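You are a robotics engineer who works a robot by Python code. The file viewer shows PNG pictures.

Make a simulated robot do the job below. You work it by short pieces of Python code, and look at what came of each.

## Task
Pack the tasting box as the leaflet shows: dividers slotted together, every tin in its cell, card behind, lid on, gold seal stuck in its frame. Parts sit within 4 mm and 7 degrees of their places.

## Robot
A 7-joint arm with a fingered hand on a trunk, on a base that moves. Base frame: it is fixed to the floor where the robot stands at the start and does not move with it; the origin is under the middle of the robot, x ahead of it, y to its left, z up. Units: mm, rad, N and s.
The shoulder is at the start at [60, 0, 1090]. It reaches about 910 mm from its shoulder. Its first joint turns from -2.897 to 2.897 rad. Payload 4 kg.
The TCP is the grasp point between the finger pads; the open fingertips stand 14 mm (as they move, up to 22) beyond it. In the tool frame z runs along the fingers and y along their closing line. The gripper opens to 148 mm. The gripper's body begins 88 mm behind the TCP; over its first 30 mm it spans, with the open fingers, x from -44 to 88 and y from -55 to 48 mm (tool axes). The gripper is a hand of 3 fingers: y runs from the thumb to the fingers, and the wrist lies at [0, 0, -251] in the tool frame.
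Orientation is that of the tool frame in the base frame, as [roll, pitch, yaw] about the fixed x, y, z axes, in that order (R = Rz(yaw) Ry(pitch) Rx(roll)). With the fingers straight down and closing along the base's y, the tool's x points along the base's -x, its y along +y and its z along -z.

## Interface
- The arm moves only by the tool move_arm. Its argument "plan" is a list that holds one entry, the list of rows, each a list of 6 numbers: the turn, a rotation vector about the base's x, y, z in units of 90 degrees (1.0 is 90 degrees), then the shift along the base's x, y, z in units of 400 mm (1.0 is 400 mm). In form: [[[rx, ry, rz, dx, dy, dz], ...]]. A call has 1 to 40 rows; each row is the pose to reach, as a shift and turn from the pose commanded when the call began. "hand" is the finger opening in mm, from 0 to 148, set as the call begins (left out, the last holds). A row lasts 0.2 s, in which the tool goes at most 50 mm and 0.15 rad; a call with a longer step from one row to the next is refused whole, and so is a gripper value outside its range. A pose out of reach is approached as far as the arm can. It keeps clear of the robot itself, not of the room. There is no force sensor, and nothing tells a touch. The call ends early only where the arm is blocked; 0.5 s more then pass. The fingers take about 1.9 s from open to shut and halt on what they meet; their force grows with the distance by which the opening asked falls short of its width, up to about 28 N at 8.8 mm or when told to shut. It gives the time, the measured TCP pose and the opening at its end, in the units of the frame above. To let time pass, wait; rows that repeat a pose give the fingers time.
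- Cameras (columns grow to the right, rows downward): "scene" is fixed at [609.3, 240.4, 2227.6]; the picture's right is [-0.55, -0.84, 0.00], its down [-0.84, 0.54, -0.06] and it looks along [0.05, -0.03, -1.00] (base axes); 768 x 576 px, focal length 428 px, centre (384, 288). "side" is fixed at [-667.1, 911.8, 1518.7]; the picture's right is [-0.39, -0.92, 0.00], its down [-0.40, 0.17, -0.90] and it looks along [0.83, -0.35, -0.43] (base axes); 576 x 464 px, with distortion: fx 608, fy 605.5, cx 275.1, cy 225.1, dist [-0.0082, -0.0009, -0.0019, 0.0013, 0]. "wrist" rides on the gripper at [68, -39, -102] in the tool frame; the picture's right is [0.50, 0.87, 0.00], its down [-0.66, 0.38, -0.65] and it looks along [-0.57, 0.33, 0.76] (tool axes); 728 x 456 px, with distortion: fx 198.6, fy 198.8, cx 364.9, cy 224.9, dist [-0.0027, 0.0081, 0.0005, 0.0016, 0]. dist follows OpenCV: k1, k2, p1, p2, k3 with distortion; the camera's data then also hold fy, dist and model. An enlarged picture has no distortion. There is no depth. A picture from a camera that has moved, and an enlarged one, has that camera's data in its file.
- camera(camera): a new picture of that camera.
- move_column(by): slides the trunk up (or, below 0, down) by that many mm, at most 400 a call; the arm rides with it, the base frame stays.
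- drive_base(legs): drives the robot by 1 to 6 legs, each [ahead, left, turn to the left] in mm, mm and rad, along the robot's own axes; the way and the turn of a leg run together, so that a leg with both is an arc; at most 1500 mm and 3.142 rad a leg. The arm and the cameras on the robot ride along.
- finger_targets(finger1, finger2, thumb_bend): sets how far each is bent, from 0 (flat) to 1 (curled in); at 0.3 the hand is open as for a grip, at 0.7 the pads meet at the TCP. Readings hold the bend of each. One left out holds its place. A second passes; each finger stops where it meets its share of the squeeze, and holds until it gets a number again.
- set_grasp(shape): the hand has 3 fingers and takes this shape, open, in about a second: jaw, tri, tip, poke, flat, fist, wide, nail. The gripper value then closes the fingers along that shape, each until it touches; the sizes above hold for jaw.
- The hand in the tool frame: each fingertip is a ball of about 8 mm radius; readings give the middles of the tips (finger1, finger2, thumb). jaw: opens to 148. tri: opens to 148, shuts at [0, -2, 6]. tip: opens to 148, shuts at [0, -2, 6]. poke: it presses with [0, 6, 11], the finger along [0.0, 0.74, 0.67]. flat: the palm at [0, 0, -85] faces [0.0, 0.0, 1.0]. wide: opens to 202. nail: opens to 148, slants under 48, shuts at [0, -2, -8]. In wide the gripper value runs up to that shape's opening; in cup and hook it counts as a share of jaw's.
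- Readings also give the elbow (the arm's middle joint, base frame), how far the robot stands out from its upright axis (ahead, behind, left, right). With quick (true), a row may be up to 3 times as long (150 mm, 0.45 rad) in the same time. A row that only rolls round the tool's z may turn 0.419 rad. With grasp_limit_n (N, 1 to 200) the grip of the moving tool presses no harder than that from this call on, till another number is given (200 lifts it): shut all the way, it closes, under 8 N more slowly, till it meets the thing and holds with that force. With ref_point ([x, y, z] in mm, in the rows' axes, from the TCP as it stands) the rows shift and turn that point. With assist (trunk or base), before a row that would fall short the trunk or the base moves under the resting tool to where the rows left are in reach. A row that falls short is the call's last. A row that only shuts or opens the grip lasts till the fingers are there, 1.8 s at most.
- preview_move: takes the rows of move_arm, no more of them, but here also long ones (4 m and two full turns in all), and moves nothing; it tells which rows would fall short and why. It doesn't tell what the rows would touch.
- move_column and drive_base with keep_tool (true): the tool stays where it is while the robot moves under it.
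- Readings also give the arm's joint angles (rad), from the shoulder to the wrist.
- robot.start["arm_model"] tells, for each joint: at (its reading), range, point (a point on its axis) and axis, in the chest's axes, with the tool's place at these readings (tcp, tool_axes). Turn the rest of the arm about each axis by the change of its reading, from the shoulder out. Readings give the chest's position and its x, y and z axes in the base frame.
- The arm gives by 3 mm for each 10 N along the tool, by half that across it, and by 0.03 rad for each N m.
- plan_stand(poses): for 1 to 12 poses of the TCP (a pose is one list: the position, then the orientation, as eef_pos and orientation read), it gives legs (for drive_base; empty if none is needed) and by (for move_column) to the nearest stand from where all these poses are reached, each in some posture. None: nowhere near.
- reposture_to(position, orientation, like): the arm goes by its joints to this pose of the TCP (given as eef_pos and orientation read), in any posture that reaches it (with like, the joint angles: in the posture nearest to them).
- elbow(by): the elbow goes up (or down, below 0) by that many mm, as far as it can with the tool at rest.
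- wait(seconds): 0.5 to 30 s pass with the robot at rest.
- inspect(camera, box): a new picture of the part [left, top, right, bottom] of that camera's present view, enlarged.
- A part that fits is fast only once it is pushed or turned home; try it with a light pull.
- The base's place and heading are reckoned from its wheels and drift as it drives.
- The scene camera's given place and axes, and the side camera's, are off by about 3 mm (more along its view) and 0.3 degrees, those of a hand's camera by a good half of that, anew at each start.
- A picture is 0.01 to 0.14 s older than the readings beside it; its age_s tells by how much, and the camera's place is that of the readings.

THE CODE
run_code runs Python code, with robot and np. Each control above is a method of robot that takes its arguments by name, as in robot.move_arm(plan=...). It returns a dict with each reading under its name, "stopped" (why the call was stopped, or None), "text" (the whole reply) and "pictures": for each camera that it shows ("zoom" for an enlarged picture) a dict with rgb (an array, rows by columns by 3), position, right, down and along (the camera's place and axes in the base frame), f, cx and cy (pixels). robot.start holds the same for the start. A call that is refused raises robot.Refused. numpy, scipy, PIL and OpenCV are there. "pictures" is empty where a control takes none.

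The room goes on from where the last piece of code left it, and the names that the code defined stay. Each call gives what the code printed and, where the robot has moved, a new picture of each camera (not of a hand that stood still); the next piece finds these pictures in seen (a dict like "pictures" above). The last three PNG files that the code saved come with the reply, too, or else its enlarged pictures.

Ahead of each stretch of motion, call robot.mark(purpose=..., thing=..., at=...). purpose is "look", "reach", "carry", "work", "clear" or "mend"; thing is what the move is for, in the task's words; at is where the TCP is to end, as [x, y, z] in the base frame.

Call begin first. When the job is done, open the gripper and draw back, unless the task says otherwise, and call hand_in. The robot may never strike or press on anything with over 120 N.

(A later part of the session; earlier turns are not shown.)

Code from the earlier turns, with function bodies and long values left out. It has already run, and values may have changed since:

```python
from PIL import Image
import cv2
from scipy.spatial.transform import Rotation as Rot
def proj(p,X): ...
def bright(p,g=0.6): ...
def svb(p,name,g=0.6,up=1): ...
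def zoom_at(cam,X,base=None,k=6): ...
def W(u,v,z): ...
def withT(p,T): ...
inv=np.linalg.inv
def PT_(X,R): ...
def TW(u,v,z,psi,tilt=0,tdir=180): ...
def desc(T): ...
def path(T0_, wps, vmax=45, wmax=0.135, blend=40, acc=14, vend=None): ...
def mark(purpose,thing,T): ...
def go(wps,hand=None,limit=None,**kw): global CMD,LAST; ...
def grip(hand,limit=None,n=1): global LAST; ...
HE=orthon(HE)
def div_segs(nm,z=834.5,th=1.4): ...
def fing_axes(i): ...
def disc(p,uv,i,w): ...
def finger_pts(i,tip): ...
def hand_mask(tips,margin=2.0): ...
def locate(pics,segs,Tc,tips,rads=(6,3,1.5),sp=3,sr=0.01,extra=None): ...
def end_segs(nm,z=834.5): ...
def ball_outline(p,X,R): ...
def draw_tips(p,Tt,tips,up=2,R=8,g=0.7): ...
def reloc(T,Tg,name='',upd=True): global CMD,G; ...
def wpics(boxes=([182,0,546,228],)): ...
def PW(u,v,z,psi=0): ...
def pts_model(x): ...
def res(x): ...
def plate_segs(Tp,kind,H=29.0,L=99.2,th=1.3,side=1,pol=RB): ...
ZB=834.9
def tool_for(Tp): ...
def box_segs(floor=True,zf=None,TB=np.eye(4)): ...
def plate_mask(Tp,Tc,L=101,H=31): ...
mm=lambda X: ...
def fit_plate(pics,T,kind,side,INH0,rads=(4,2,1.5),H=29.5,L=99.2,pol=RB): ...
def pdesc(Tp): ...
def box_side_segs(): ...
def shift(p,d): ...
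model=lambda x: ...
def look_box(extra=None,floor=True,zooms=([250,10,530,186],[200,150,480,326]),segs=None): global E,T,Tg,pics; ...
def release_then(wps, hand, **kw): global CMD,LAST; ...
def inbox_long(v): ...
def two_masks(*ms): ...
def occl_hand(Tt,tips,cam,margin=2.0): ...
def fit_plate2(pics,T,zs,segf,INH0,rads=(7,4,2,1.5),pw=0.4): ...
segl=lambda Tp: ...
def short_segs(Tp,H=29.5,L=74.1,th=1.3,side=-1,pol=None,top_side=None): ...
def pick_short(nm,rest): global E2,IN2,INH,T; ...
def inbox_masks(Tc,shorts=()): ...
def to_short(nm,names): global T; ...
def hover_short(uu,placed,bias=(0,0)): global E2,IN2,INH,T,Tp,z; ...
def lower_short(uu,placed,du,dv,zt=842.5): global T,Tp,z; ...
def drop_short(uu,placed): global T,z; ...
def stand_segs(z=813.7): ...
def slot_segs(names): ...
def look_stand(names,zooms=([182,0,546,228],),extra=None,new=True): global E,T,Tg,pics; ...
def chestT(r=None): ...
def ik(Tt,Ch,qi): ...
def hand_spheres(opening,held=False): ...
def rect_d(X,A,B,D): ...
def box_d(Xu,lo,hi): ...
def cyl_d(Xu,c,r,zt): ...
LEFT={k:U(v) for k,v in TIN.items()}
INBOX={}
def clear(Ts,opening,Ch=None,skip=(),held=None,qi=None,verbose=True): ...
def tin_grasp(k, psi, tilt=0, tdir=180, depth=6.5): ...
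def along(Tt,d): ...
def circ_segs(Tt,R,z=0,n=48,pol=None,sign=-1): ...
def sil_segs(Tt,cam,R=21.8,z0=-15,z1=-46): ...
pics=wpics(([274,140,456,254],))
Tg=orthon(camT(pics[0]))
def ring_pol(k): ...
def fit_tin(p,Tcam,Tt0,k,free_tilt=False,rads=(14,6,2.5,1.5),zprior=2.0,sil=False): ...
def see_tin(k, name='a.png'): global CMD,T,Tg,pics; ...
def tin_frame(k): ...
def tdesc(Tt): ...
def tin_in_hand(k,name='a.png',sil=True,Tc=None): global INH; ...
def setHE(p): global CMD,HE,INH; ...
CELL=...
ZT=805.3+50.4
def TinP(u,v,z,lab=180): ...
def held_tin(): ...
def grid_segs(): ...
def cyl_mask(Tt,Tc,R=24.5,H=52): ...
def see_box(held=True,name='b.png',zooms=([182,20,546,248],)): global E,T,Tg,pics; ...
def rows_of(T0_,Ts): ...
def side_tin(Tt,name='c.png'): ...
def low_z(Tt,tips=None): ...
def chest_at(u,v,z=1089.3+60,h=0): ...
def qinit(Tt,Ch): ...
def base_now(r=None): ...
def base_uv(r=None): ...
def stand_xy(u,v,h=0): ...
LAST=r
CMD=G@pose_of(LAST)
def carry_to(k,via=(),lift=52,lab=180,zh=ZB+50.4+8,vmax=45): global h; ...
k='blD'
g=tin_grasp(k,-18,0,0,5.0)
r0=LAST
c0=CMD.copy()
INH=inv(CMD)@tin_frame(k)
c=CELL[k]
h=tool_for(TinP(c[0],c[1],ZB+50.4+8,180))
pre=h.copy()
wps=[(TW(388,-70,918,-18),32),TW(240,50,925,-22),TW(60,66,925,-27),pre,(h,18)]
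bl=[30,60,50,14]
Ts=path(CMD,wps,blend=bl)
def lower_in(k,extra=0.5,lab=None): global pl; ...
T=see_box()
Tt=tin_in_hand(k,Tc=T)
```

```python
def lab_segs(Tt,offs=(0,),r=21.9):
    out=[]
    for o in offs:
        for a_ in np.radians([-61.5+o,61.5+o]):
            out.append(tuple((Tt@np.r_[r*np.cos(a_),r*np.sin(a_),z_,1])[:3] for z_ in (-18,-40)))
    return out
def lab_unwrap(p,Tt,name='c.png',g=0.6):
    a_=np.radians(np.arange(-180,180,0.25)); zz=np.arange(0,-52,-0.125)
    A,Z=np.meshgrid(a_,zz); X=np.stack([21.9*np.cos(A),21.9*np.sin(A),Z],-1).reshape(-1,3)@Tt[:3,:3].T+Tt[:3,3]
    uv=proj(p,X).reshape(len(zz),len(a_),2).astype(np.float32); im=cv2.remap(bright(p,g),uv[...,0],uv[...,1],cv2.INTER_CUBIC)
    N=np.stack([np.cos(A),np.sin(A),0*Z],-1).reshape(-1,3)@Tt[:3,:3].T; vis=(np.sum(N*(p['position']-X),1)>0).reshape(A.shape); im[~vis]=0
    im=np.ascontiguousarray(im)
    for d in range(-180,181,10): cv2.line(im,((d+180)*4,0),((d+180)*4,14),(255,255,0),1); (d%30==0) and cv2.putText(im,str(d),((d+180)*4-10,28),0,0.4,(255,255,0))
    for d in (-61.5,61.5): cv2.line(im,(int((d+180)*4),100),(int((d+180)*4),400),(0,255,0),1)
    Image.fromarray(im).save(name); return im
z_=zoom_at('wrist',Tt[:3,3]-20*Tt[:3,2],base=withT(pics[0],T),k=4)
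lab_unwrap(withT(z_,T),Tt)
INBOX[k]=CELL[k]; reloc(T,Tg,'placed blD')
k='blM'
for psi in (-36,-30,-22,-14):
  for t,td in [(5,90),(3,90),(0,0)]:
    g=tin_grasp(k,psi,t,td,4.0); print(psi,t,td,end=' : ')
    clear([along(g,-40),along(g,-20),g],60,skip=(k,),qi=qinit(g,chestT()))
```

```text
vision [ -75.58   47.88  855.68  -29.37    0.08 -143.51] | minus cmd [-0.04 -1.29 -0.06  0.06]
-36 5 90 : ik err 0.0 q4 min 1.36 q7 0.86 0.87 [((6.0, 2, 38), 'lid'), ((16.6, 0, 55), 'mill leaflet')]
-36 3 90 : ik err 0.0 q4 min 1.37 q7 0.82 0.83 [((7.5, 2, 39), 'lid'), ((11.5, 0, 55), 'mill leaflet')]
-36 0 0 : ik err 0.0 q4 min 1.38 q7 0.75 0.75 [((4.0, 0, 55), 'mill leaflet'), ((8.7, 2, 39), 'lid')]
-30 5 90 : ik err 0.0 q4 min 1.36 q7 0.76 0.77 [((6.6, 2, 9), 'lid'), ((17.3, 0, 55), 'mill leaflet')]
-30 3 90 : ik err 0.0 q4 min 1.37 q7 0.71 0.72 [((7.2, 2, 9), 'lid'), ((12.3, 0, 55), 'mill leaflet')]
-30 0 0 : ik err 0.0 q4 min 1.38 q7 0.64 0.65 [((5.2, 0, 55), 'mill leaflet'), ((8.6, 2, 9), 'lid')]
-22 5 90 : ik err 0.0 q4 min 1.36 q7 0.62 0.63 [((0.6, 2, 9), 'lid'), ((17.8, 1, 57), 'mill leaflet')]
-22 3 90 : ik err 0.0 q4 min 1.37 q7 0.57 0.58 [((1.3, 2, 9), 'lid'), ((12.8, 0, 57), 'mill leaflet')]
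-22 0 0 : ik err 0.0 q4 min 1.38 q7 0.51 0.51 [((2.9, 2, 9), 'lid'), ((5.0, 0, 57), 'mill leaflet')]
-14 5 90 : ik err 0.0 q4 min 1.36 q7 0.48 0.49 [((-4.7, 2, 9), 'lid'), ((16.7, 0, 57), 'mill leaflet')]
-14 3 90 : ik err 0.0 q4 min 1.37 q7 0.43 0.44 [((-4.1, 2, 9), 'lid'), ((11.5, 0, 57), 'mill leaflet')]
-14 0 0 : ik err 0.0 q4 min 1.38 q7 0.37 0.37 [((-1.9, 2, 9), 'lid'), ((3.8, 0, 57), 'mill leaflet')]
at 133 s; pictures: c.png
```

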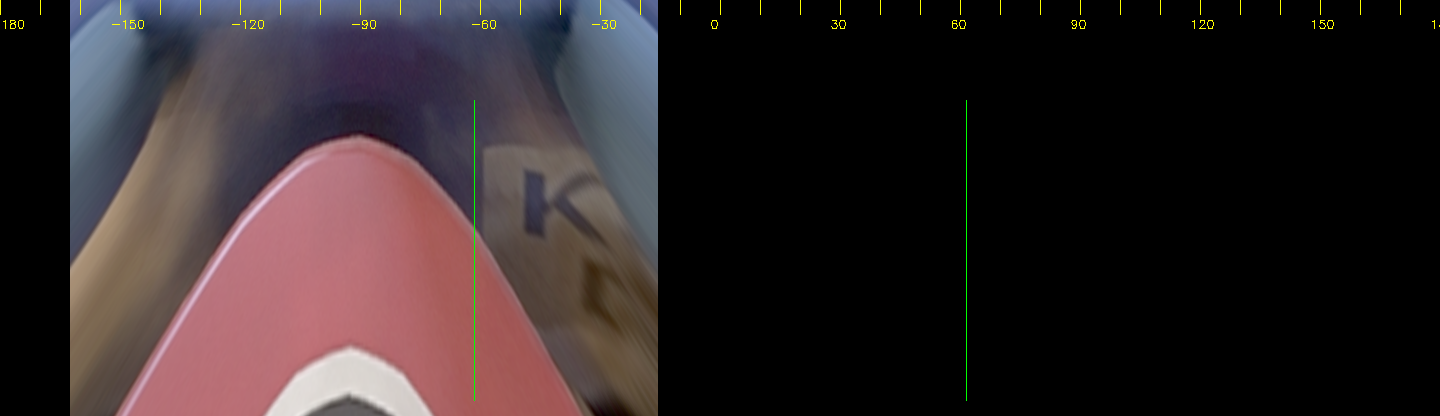

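```python
up=CMD.copy(); up[2,3]+=34
g=tin_grasp(k,-31,4,90,3.5); h=along(g,-40)
wps=[(up,22),TW(110,70,912,-30,1,90),TW(175,190,905,-31,4,90),TW(160,275,898,-31,4,90),(h,16)]; bl=[15,60,40,8]
Ts=path(CMD,wps,blend=bl); clear(Ts+[g],60,skip=('blD',k))
mark('clear','blue dark tin',up); grip(53)
mark('reach','blue medium tin',g)
go(wps,blend=bl,hand=60)
T=see_tin(k); reloc(T,Tg,'hover blM')
z=zoom_at('scene',W(0,0,850),k=6); svb(z,'c.png',0.6,1)
z=zoom_at('side',W(140,283,900),k=3); svb(z,'b.png',0.7,2)
```

```text
ik err 0.0 q4 min 1.37 q7 0.01 0.85 [((7.7, 14, 9), 'lid'), ((9.9, 0, 14), 'rdD'), ((11.8, 10, 19), 'mill leaflet'), ((14.5, 0, 44), 'box'), ((26.0, 3, 44), 'grD')]
t 134.2 read [ -78.47   48.32  853.04  -29.64    0.65 -132.91] cmd [-75.58  47.88 855.68 -29.37   0.08] open 52.8 tips [[29.3, 16.6, 6.0], [-29.2, 17.5, 6.6], [-0.1, -34.4, 6.3]] q [0.394, 0.602, -0.077, 2.244, 0.183, 0.297, -0.12] stop None
t 137.3 read [145.46 282.86 890.24 -31.49   3.34  94.84] cmd [148.78 282.84 890.19 -31.     4.  ] open 60.2 tips [[32.7, 18.9, 5.9], [-33.0, 18.4, 6.4], [0.1, -38.7, 5.6]] q [-0.279, 0.918, -0.202, 1.386, 0.134, 0.855, 0.609] stop None
tin fit n 96 med 0.11 shift [ 1.72 -1.19  1.35] tilt [-0.04  0.  ]
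tin fit n 96 med 0.14 shift [-1.74  0.21 -2.5 ] tilt [-0.58  0.08]
tin offset [-0.02 -0.97 -1.15]
vision [148.8  283.82 891.34 -31.     4.    90.  ] | minus cmd [0.02 0.97 1.15 0.  ]
at 137 s; pictures: scene, wrist, side, a.png, c.png, b.png
```

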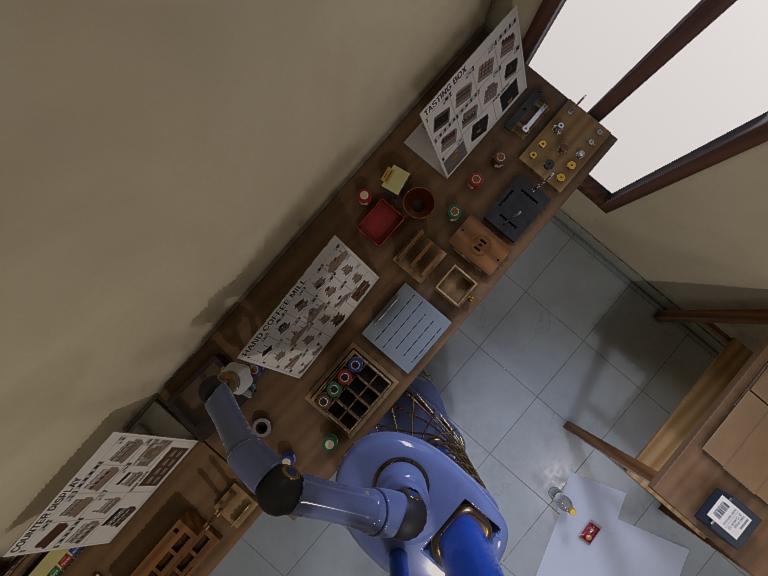

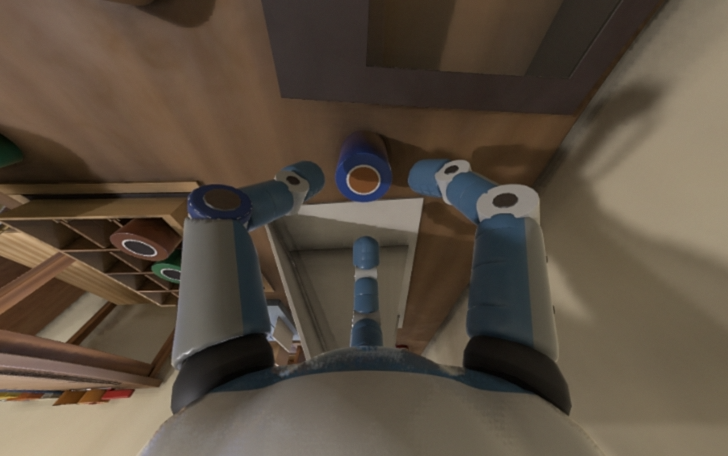

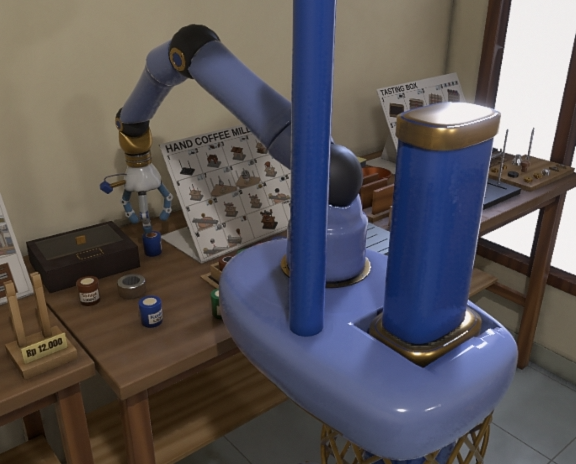

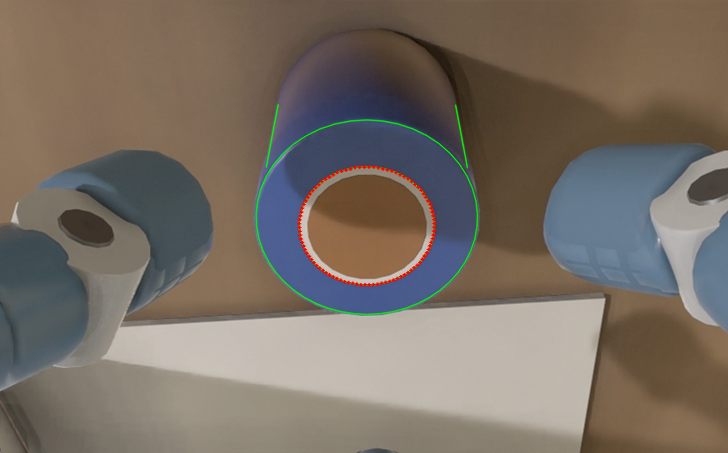

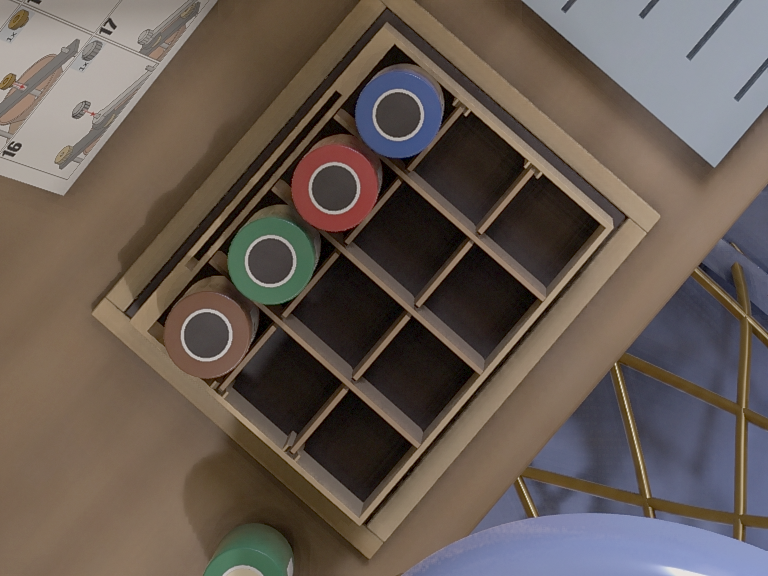

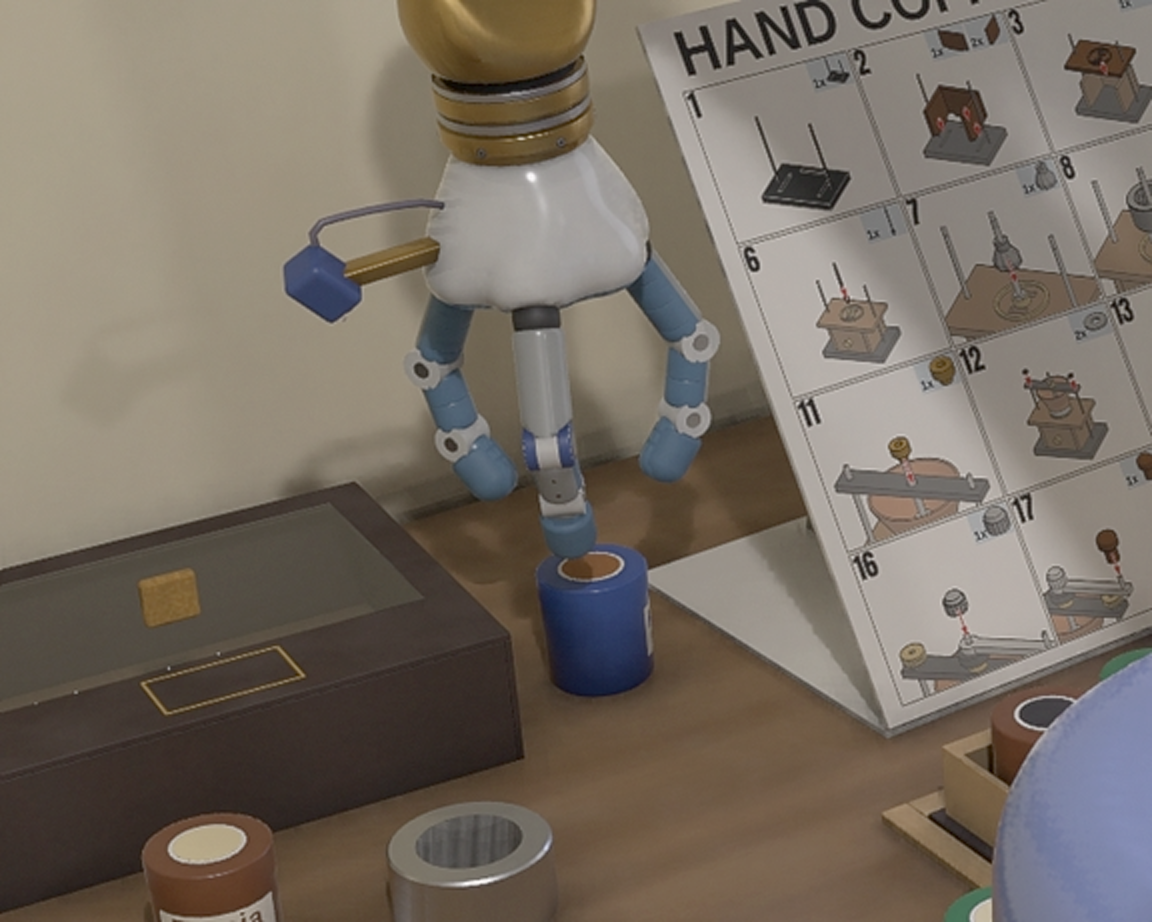

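```python
WLID=[withT(robot.camera(camera='wrist')['pictures']['wrist'],T)]
go([(g,20)])
INH=inv(CMD)@tin_frame(k)
grip(30,limit=14)
Tt=tin_in_hand(k)
```

```text
t 138.5 read [145.86 284.65 847.74 -31.14   3.42  95.39] cmd [145.99 282.84 850.29 -31.     4.  ] open 60.2 tips [[32.7, 18.9, 5.9], [-33.0, 18.4, 6.4], [0.1, -38.7, 5.6]] q [-0.271, 0.993, -0.192, 1.381, 0.143, 0.785, 0.606] stop None
t 139.4 read [145.51 284.04 847.54 -31.14   3.38  95.97] cmd [145.99 282.84 850.29 -31.     4.  ] open 40.7 tips [[23.0, 12.7, 5.1], [-24.8, 13.8, 6.2], [-0.1, -27.7, 5.5]] q [-0.271, 0.993, -0.192, 1.384, 0.143, 0.782, 0.604] stop None
tin fit n 96 med 0.04 shift [-0.2   0.54  1.56] tilt [ 0.   -1.06]
tin fit n 96 med 0.12 shift [-0.83  0.19 -0.78] tilt [ 0.17 -0.3 ]
tin now [144.57 283.57 851.22   0.27  -0.21 279.  ] in hand [-0.89  1.39 -0.83] axis [-0.06  0.03 -1.  ]
at 139 s; pictures: scene, wrist, side, a.png
```

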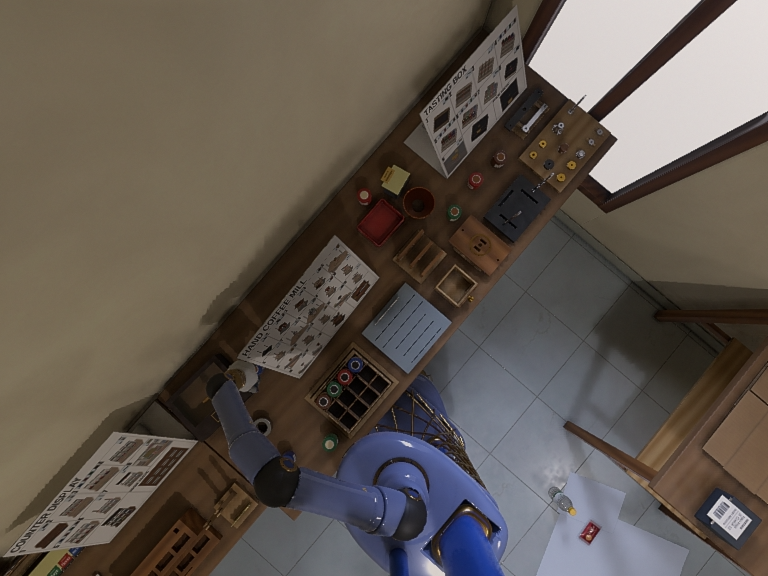

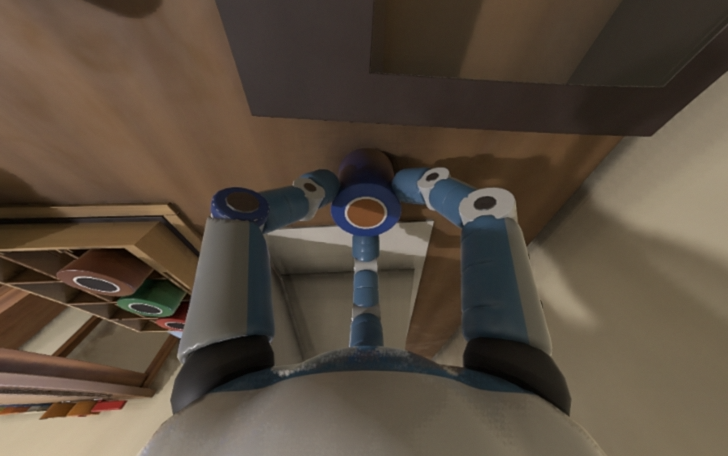

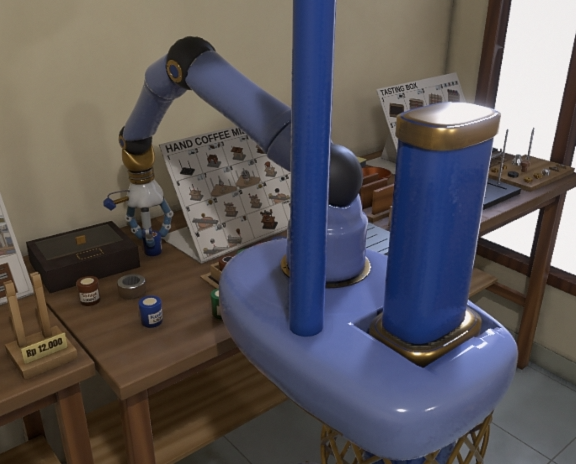

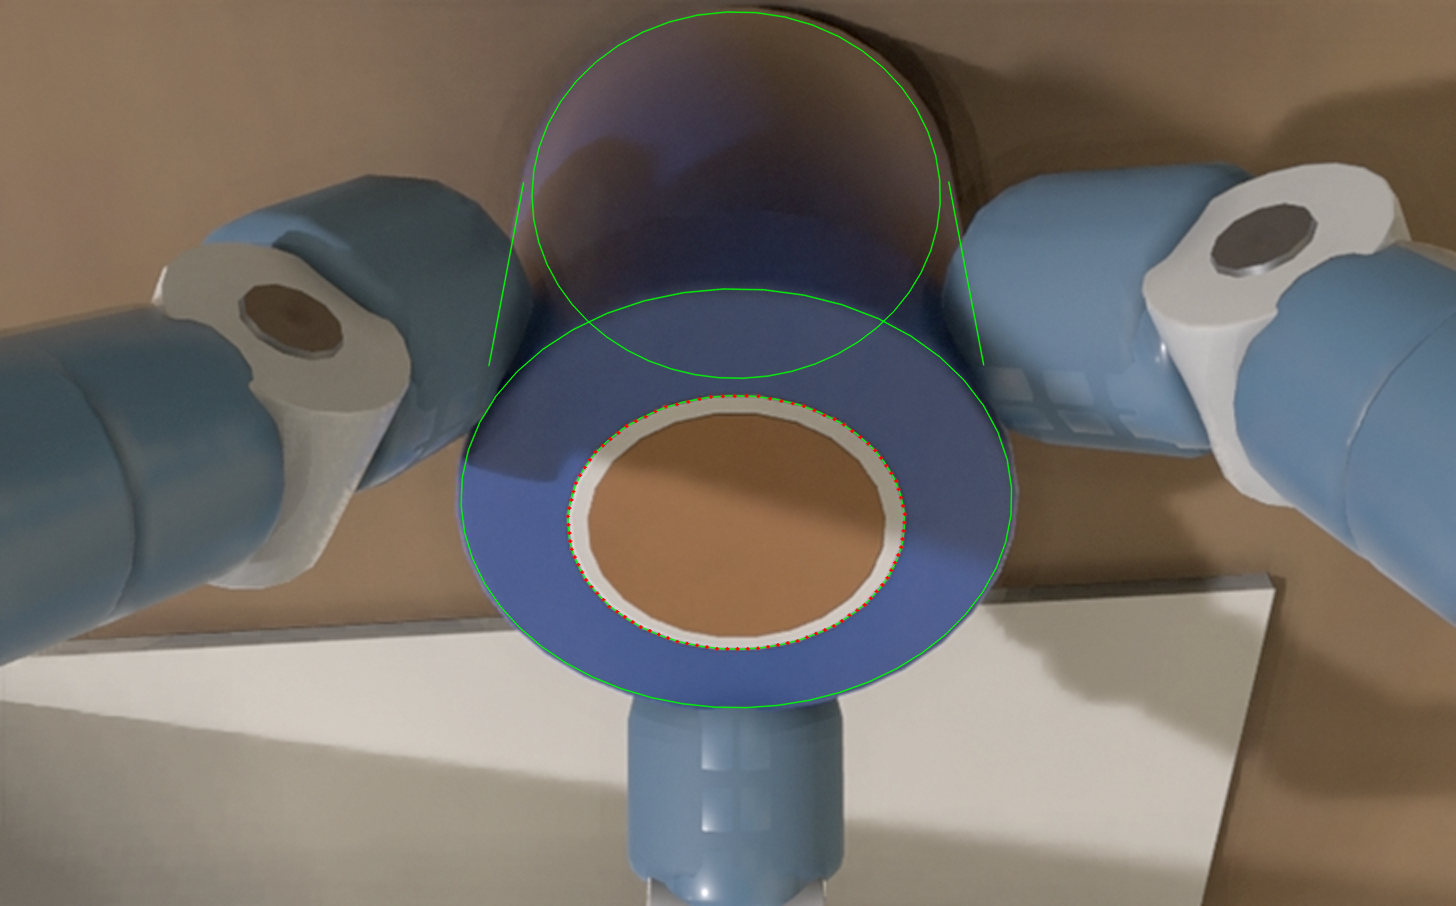

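```python
LEFT.pop(k,None); c=CELL[k]; h=tool_for(TinP(c[0],c[1],ZB+50.4+8,180)); pre=h.copy(); pre[2,3]=921
def withpos(T_,u,v,z): X=T_.copy(); X[:3,3]=W(u,v,z); return X
def yawed(T_,deg,u,v,z): return PT_(W(u,v,z),Rot.from_rotvec([0,0,np.radians(deg)]).as_matrix()@T_[:3,:3])
wps=[(withpos(CMD,156,280,895),25),yawed(CMD,-5,178,190,922),yawed(CMD,-45,120,55,926),yawed(CMD,-80,10,15,926),pre,(h,18)]
bl=[20,40,50,40,14]
Ts=path(CMD,wps,blend=bl); clear(Ts,43,held=held_tin()); print(desc(h),len(Ts))
mark('carry','blue medium tin',tool_for(TinP(*CELL[k],ZT)))
go(wps,blend=bl)
T=see_box(); Tt=tin_in_hand(k,Tc=T); reloc(T,Tg,'over cell blM')
```

```text
ik err 0.0 q4 min 1.38 q7 0.74 1.8 [((5.5, 19, 83), 'blD'), ((6.3, 19, 79), 'box'), ((7.7, 3, 83), 'lid'), ((9.8, 0, 84), 'table'), ((15.1, 2, 18), 'mill leaflet'), ((17.7, 15, 83), 'rdD'), ((18.8, 11, 84), 'brD'), ((18.8, 13, 83), 'grD')]
[ -75.5     1.32  892.38 -129.99    3.73  -12.22] 20
t 143.9 read [ -74.      2.42  889.94 -130.21    3.52   -8.16] cmd [ -75.5     1.32  892.38 -129.99    3.73] open 40.7 tips [[23.0, 12.7, 5.1], [-25.8, 13.4, 5.6], [-0.1, -27.7, 5.5]] q [-0.005, 0.532, -0.567, 2.344, 0.595, 0.468, 1.211] stop None
edgefit n [283, 234] med 0.217
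tool [ -75.25    2.89  890.23 -130.23    3.99  -10.27] minus cmd [ 0.25  1.58 -2.15 -0.24]
tin fit n 96 med 0.05 shift [0.11 0.96 0.78] tilt [-0.   -2.03]
tin fit n 96 med 0.15 shift [-0.08 -0.62 -0.49] tilt [ 0.   -0.92]
tin now [-75.71   1.71 891.44   0.09   1.21 179.77] in hand [-0.67  1.16 -1.14] axis [-0.05  0.02 -1.  ]
vision [ -75.25    2.89  890.23 -130.23    3.99  -10.27] | minus cmd [ 0.25  1.58 -2.15 -0.24]
at 144 s; pictures: scene, wrist, side, b.png, a.png
```

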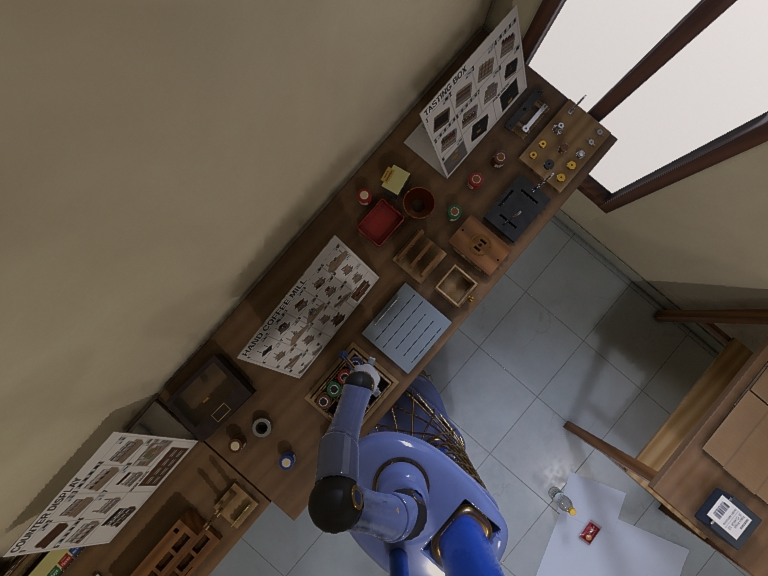

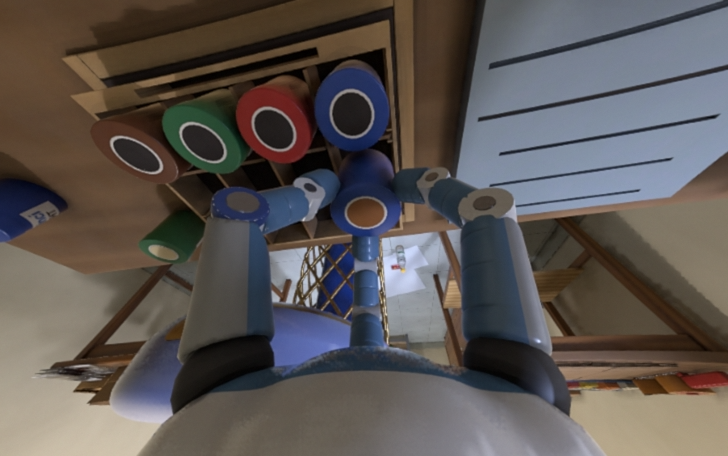

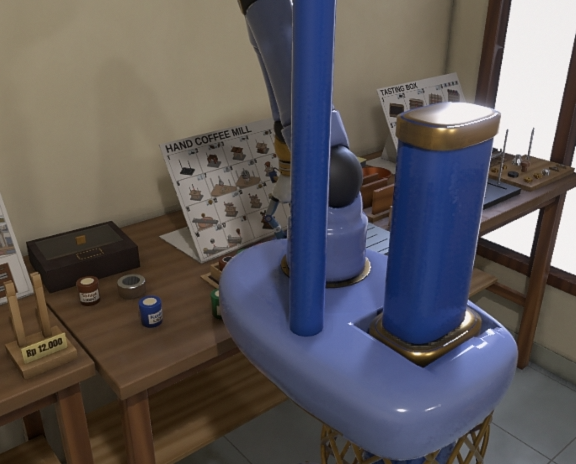

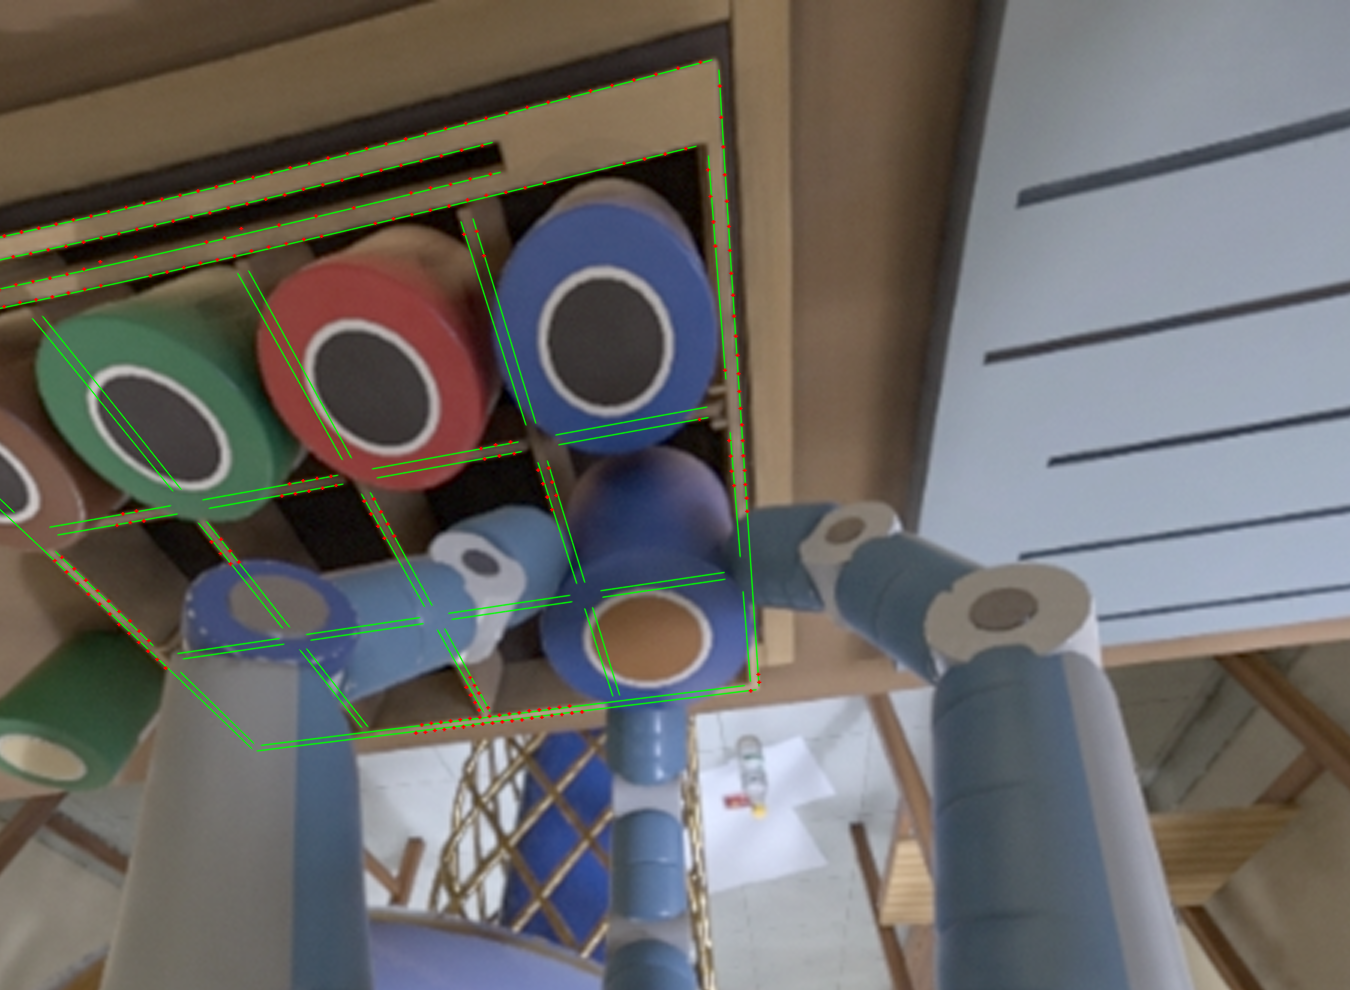

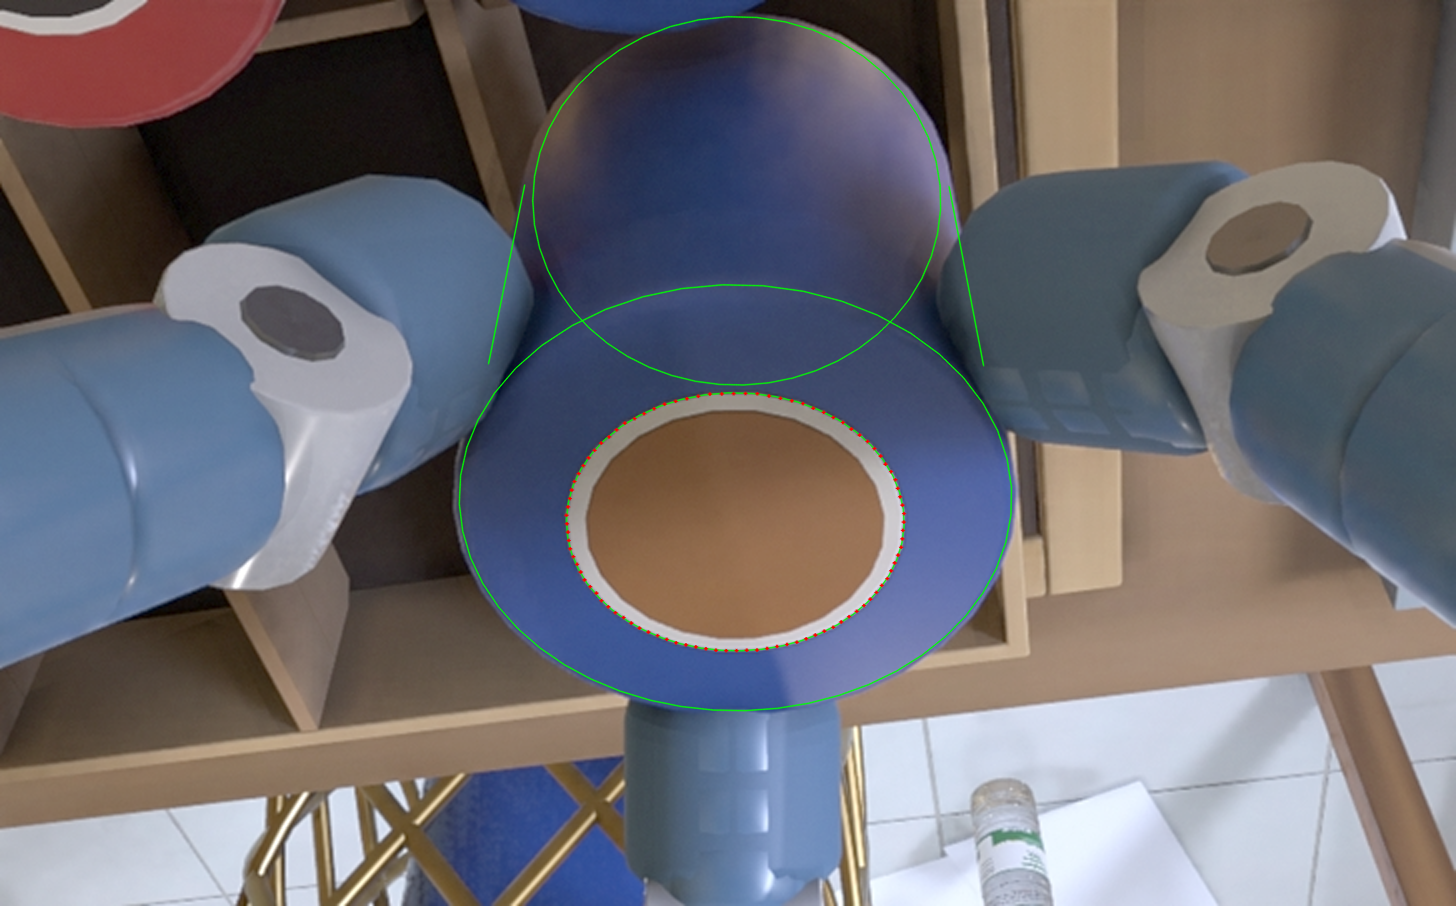

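```python
lower_in(k)
T=see_box(); Tt=tin_in_hand(k,Tc=T); print(low_z(T@inv(HE)))
```

```text
lift 0.5
t 145.1 read [ -77.26    0.15  853.74 -130.23    2.38  -10.48] cmd [ -75.53    1.01  855.01 -130.22    2.84] open 40.7 tips [[23.0, 12.7, 5.1], [-25.8, 13.4, 5.6], [-0.1, -27.7, 5.5]] q [0.131, 0.607, -0.422, 2.354, 0.721, 0.342, 1.086] stop None
edgefit n [303, 154] med 0.276
tool [ -75.64    0.12  855.52 -130.28    2.51  -12.74] minus cmd [-0.11 -0.89  0.51 -0.06]
tin fit n 96 med 0.09 shift [-0.    1.14  1.14] tilt [-0.   -0.08]
tin fit n 96 med 0.14 shift [ 0.01 -1.14 -1.16] tilt [ 0.01 -0.09]
tin now [-76.09  -1.1  856.68   0.26  -0.18 179.71] in hand [-0.68  1.16 -1.11] axis [-0.04  0.02 -1.  ]
[849.79 851.2  849.47]
at 145 s; pictures: scene, wrist, side, b.png, a.png
```

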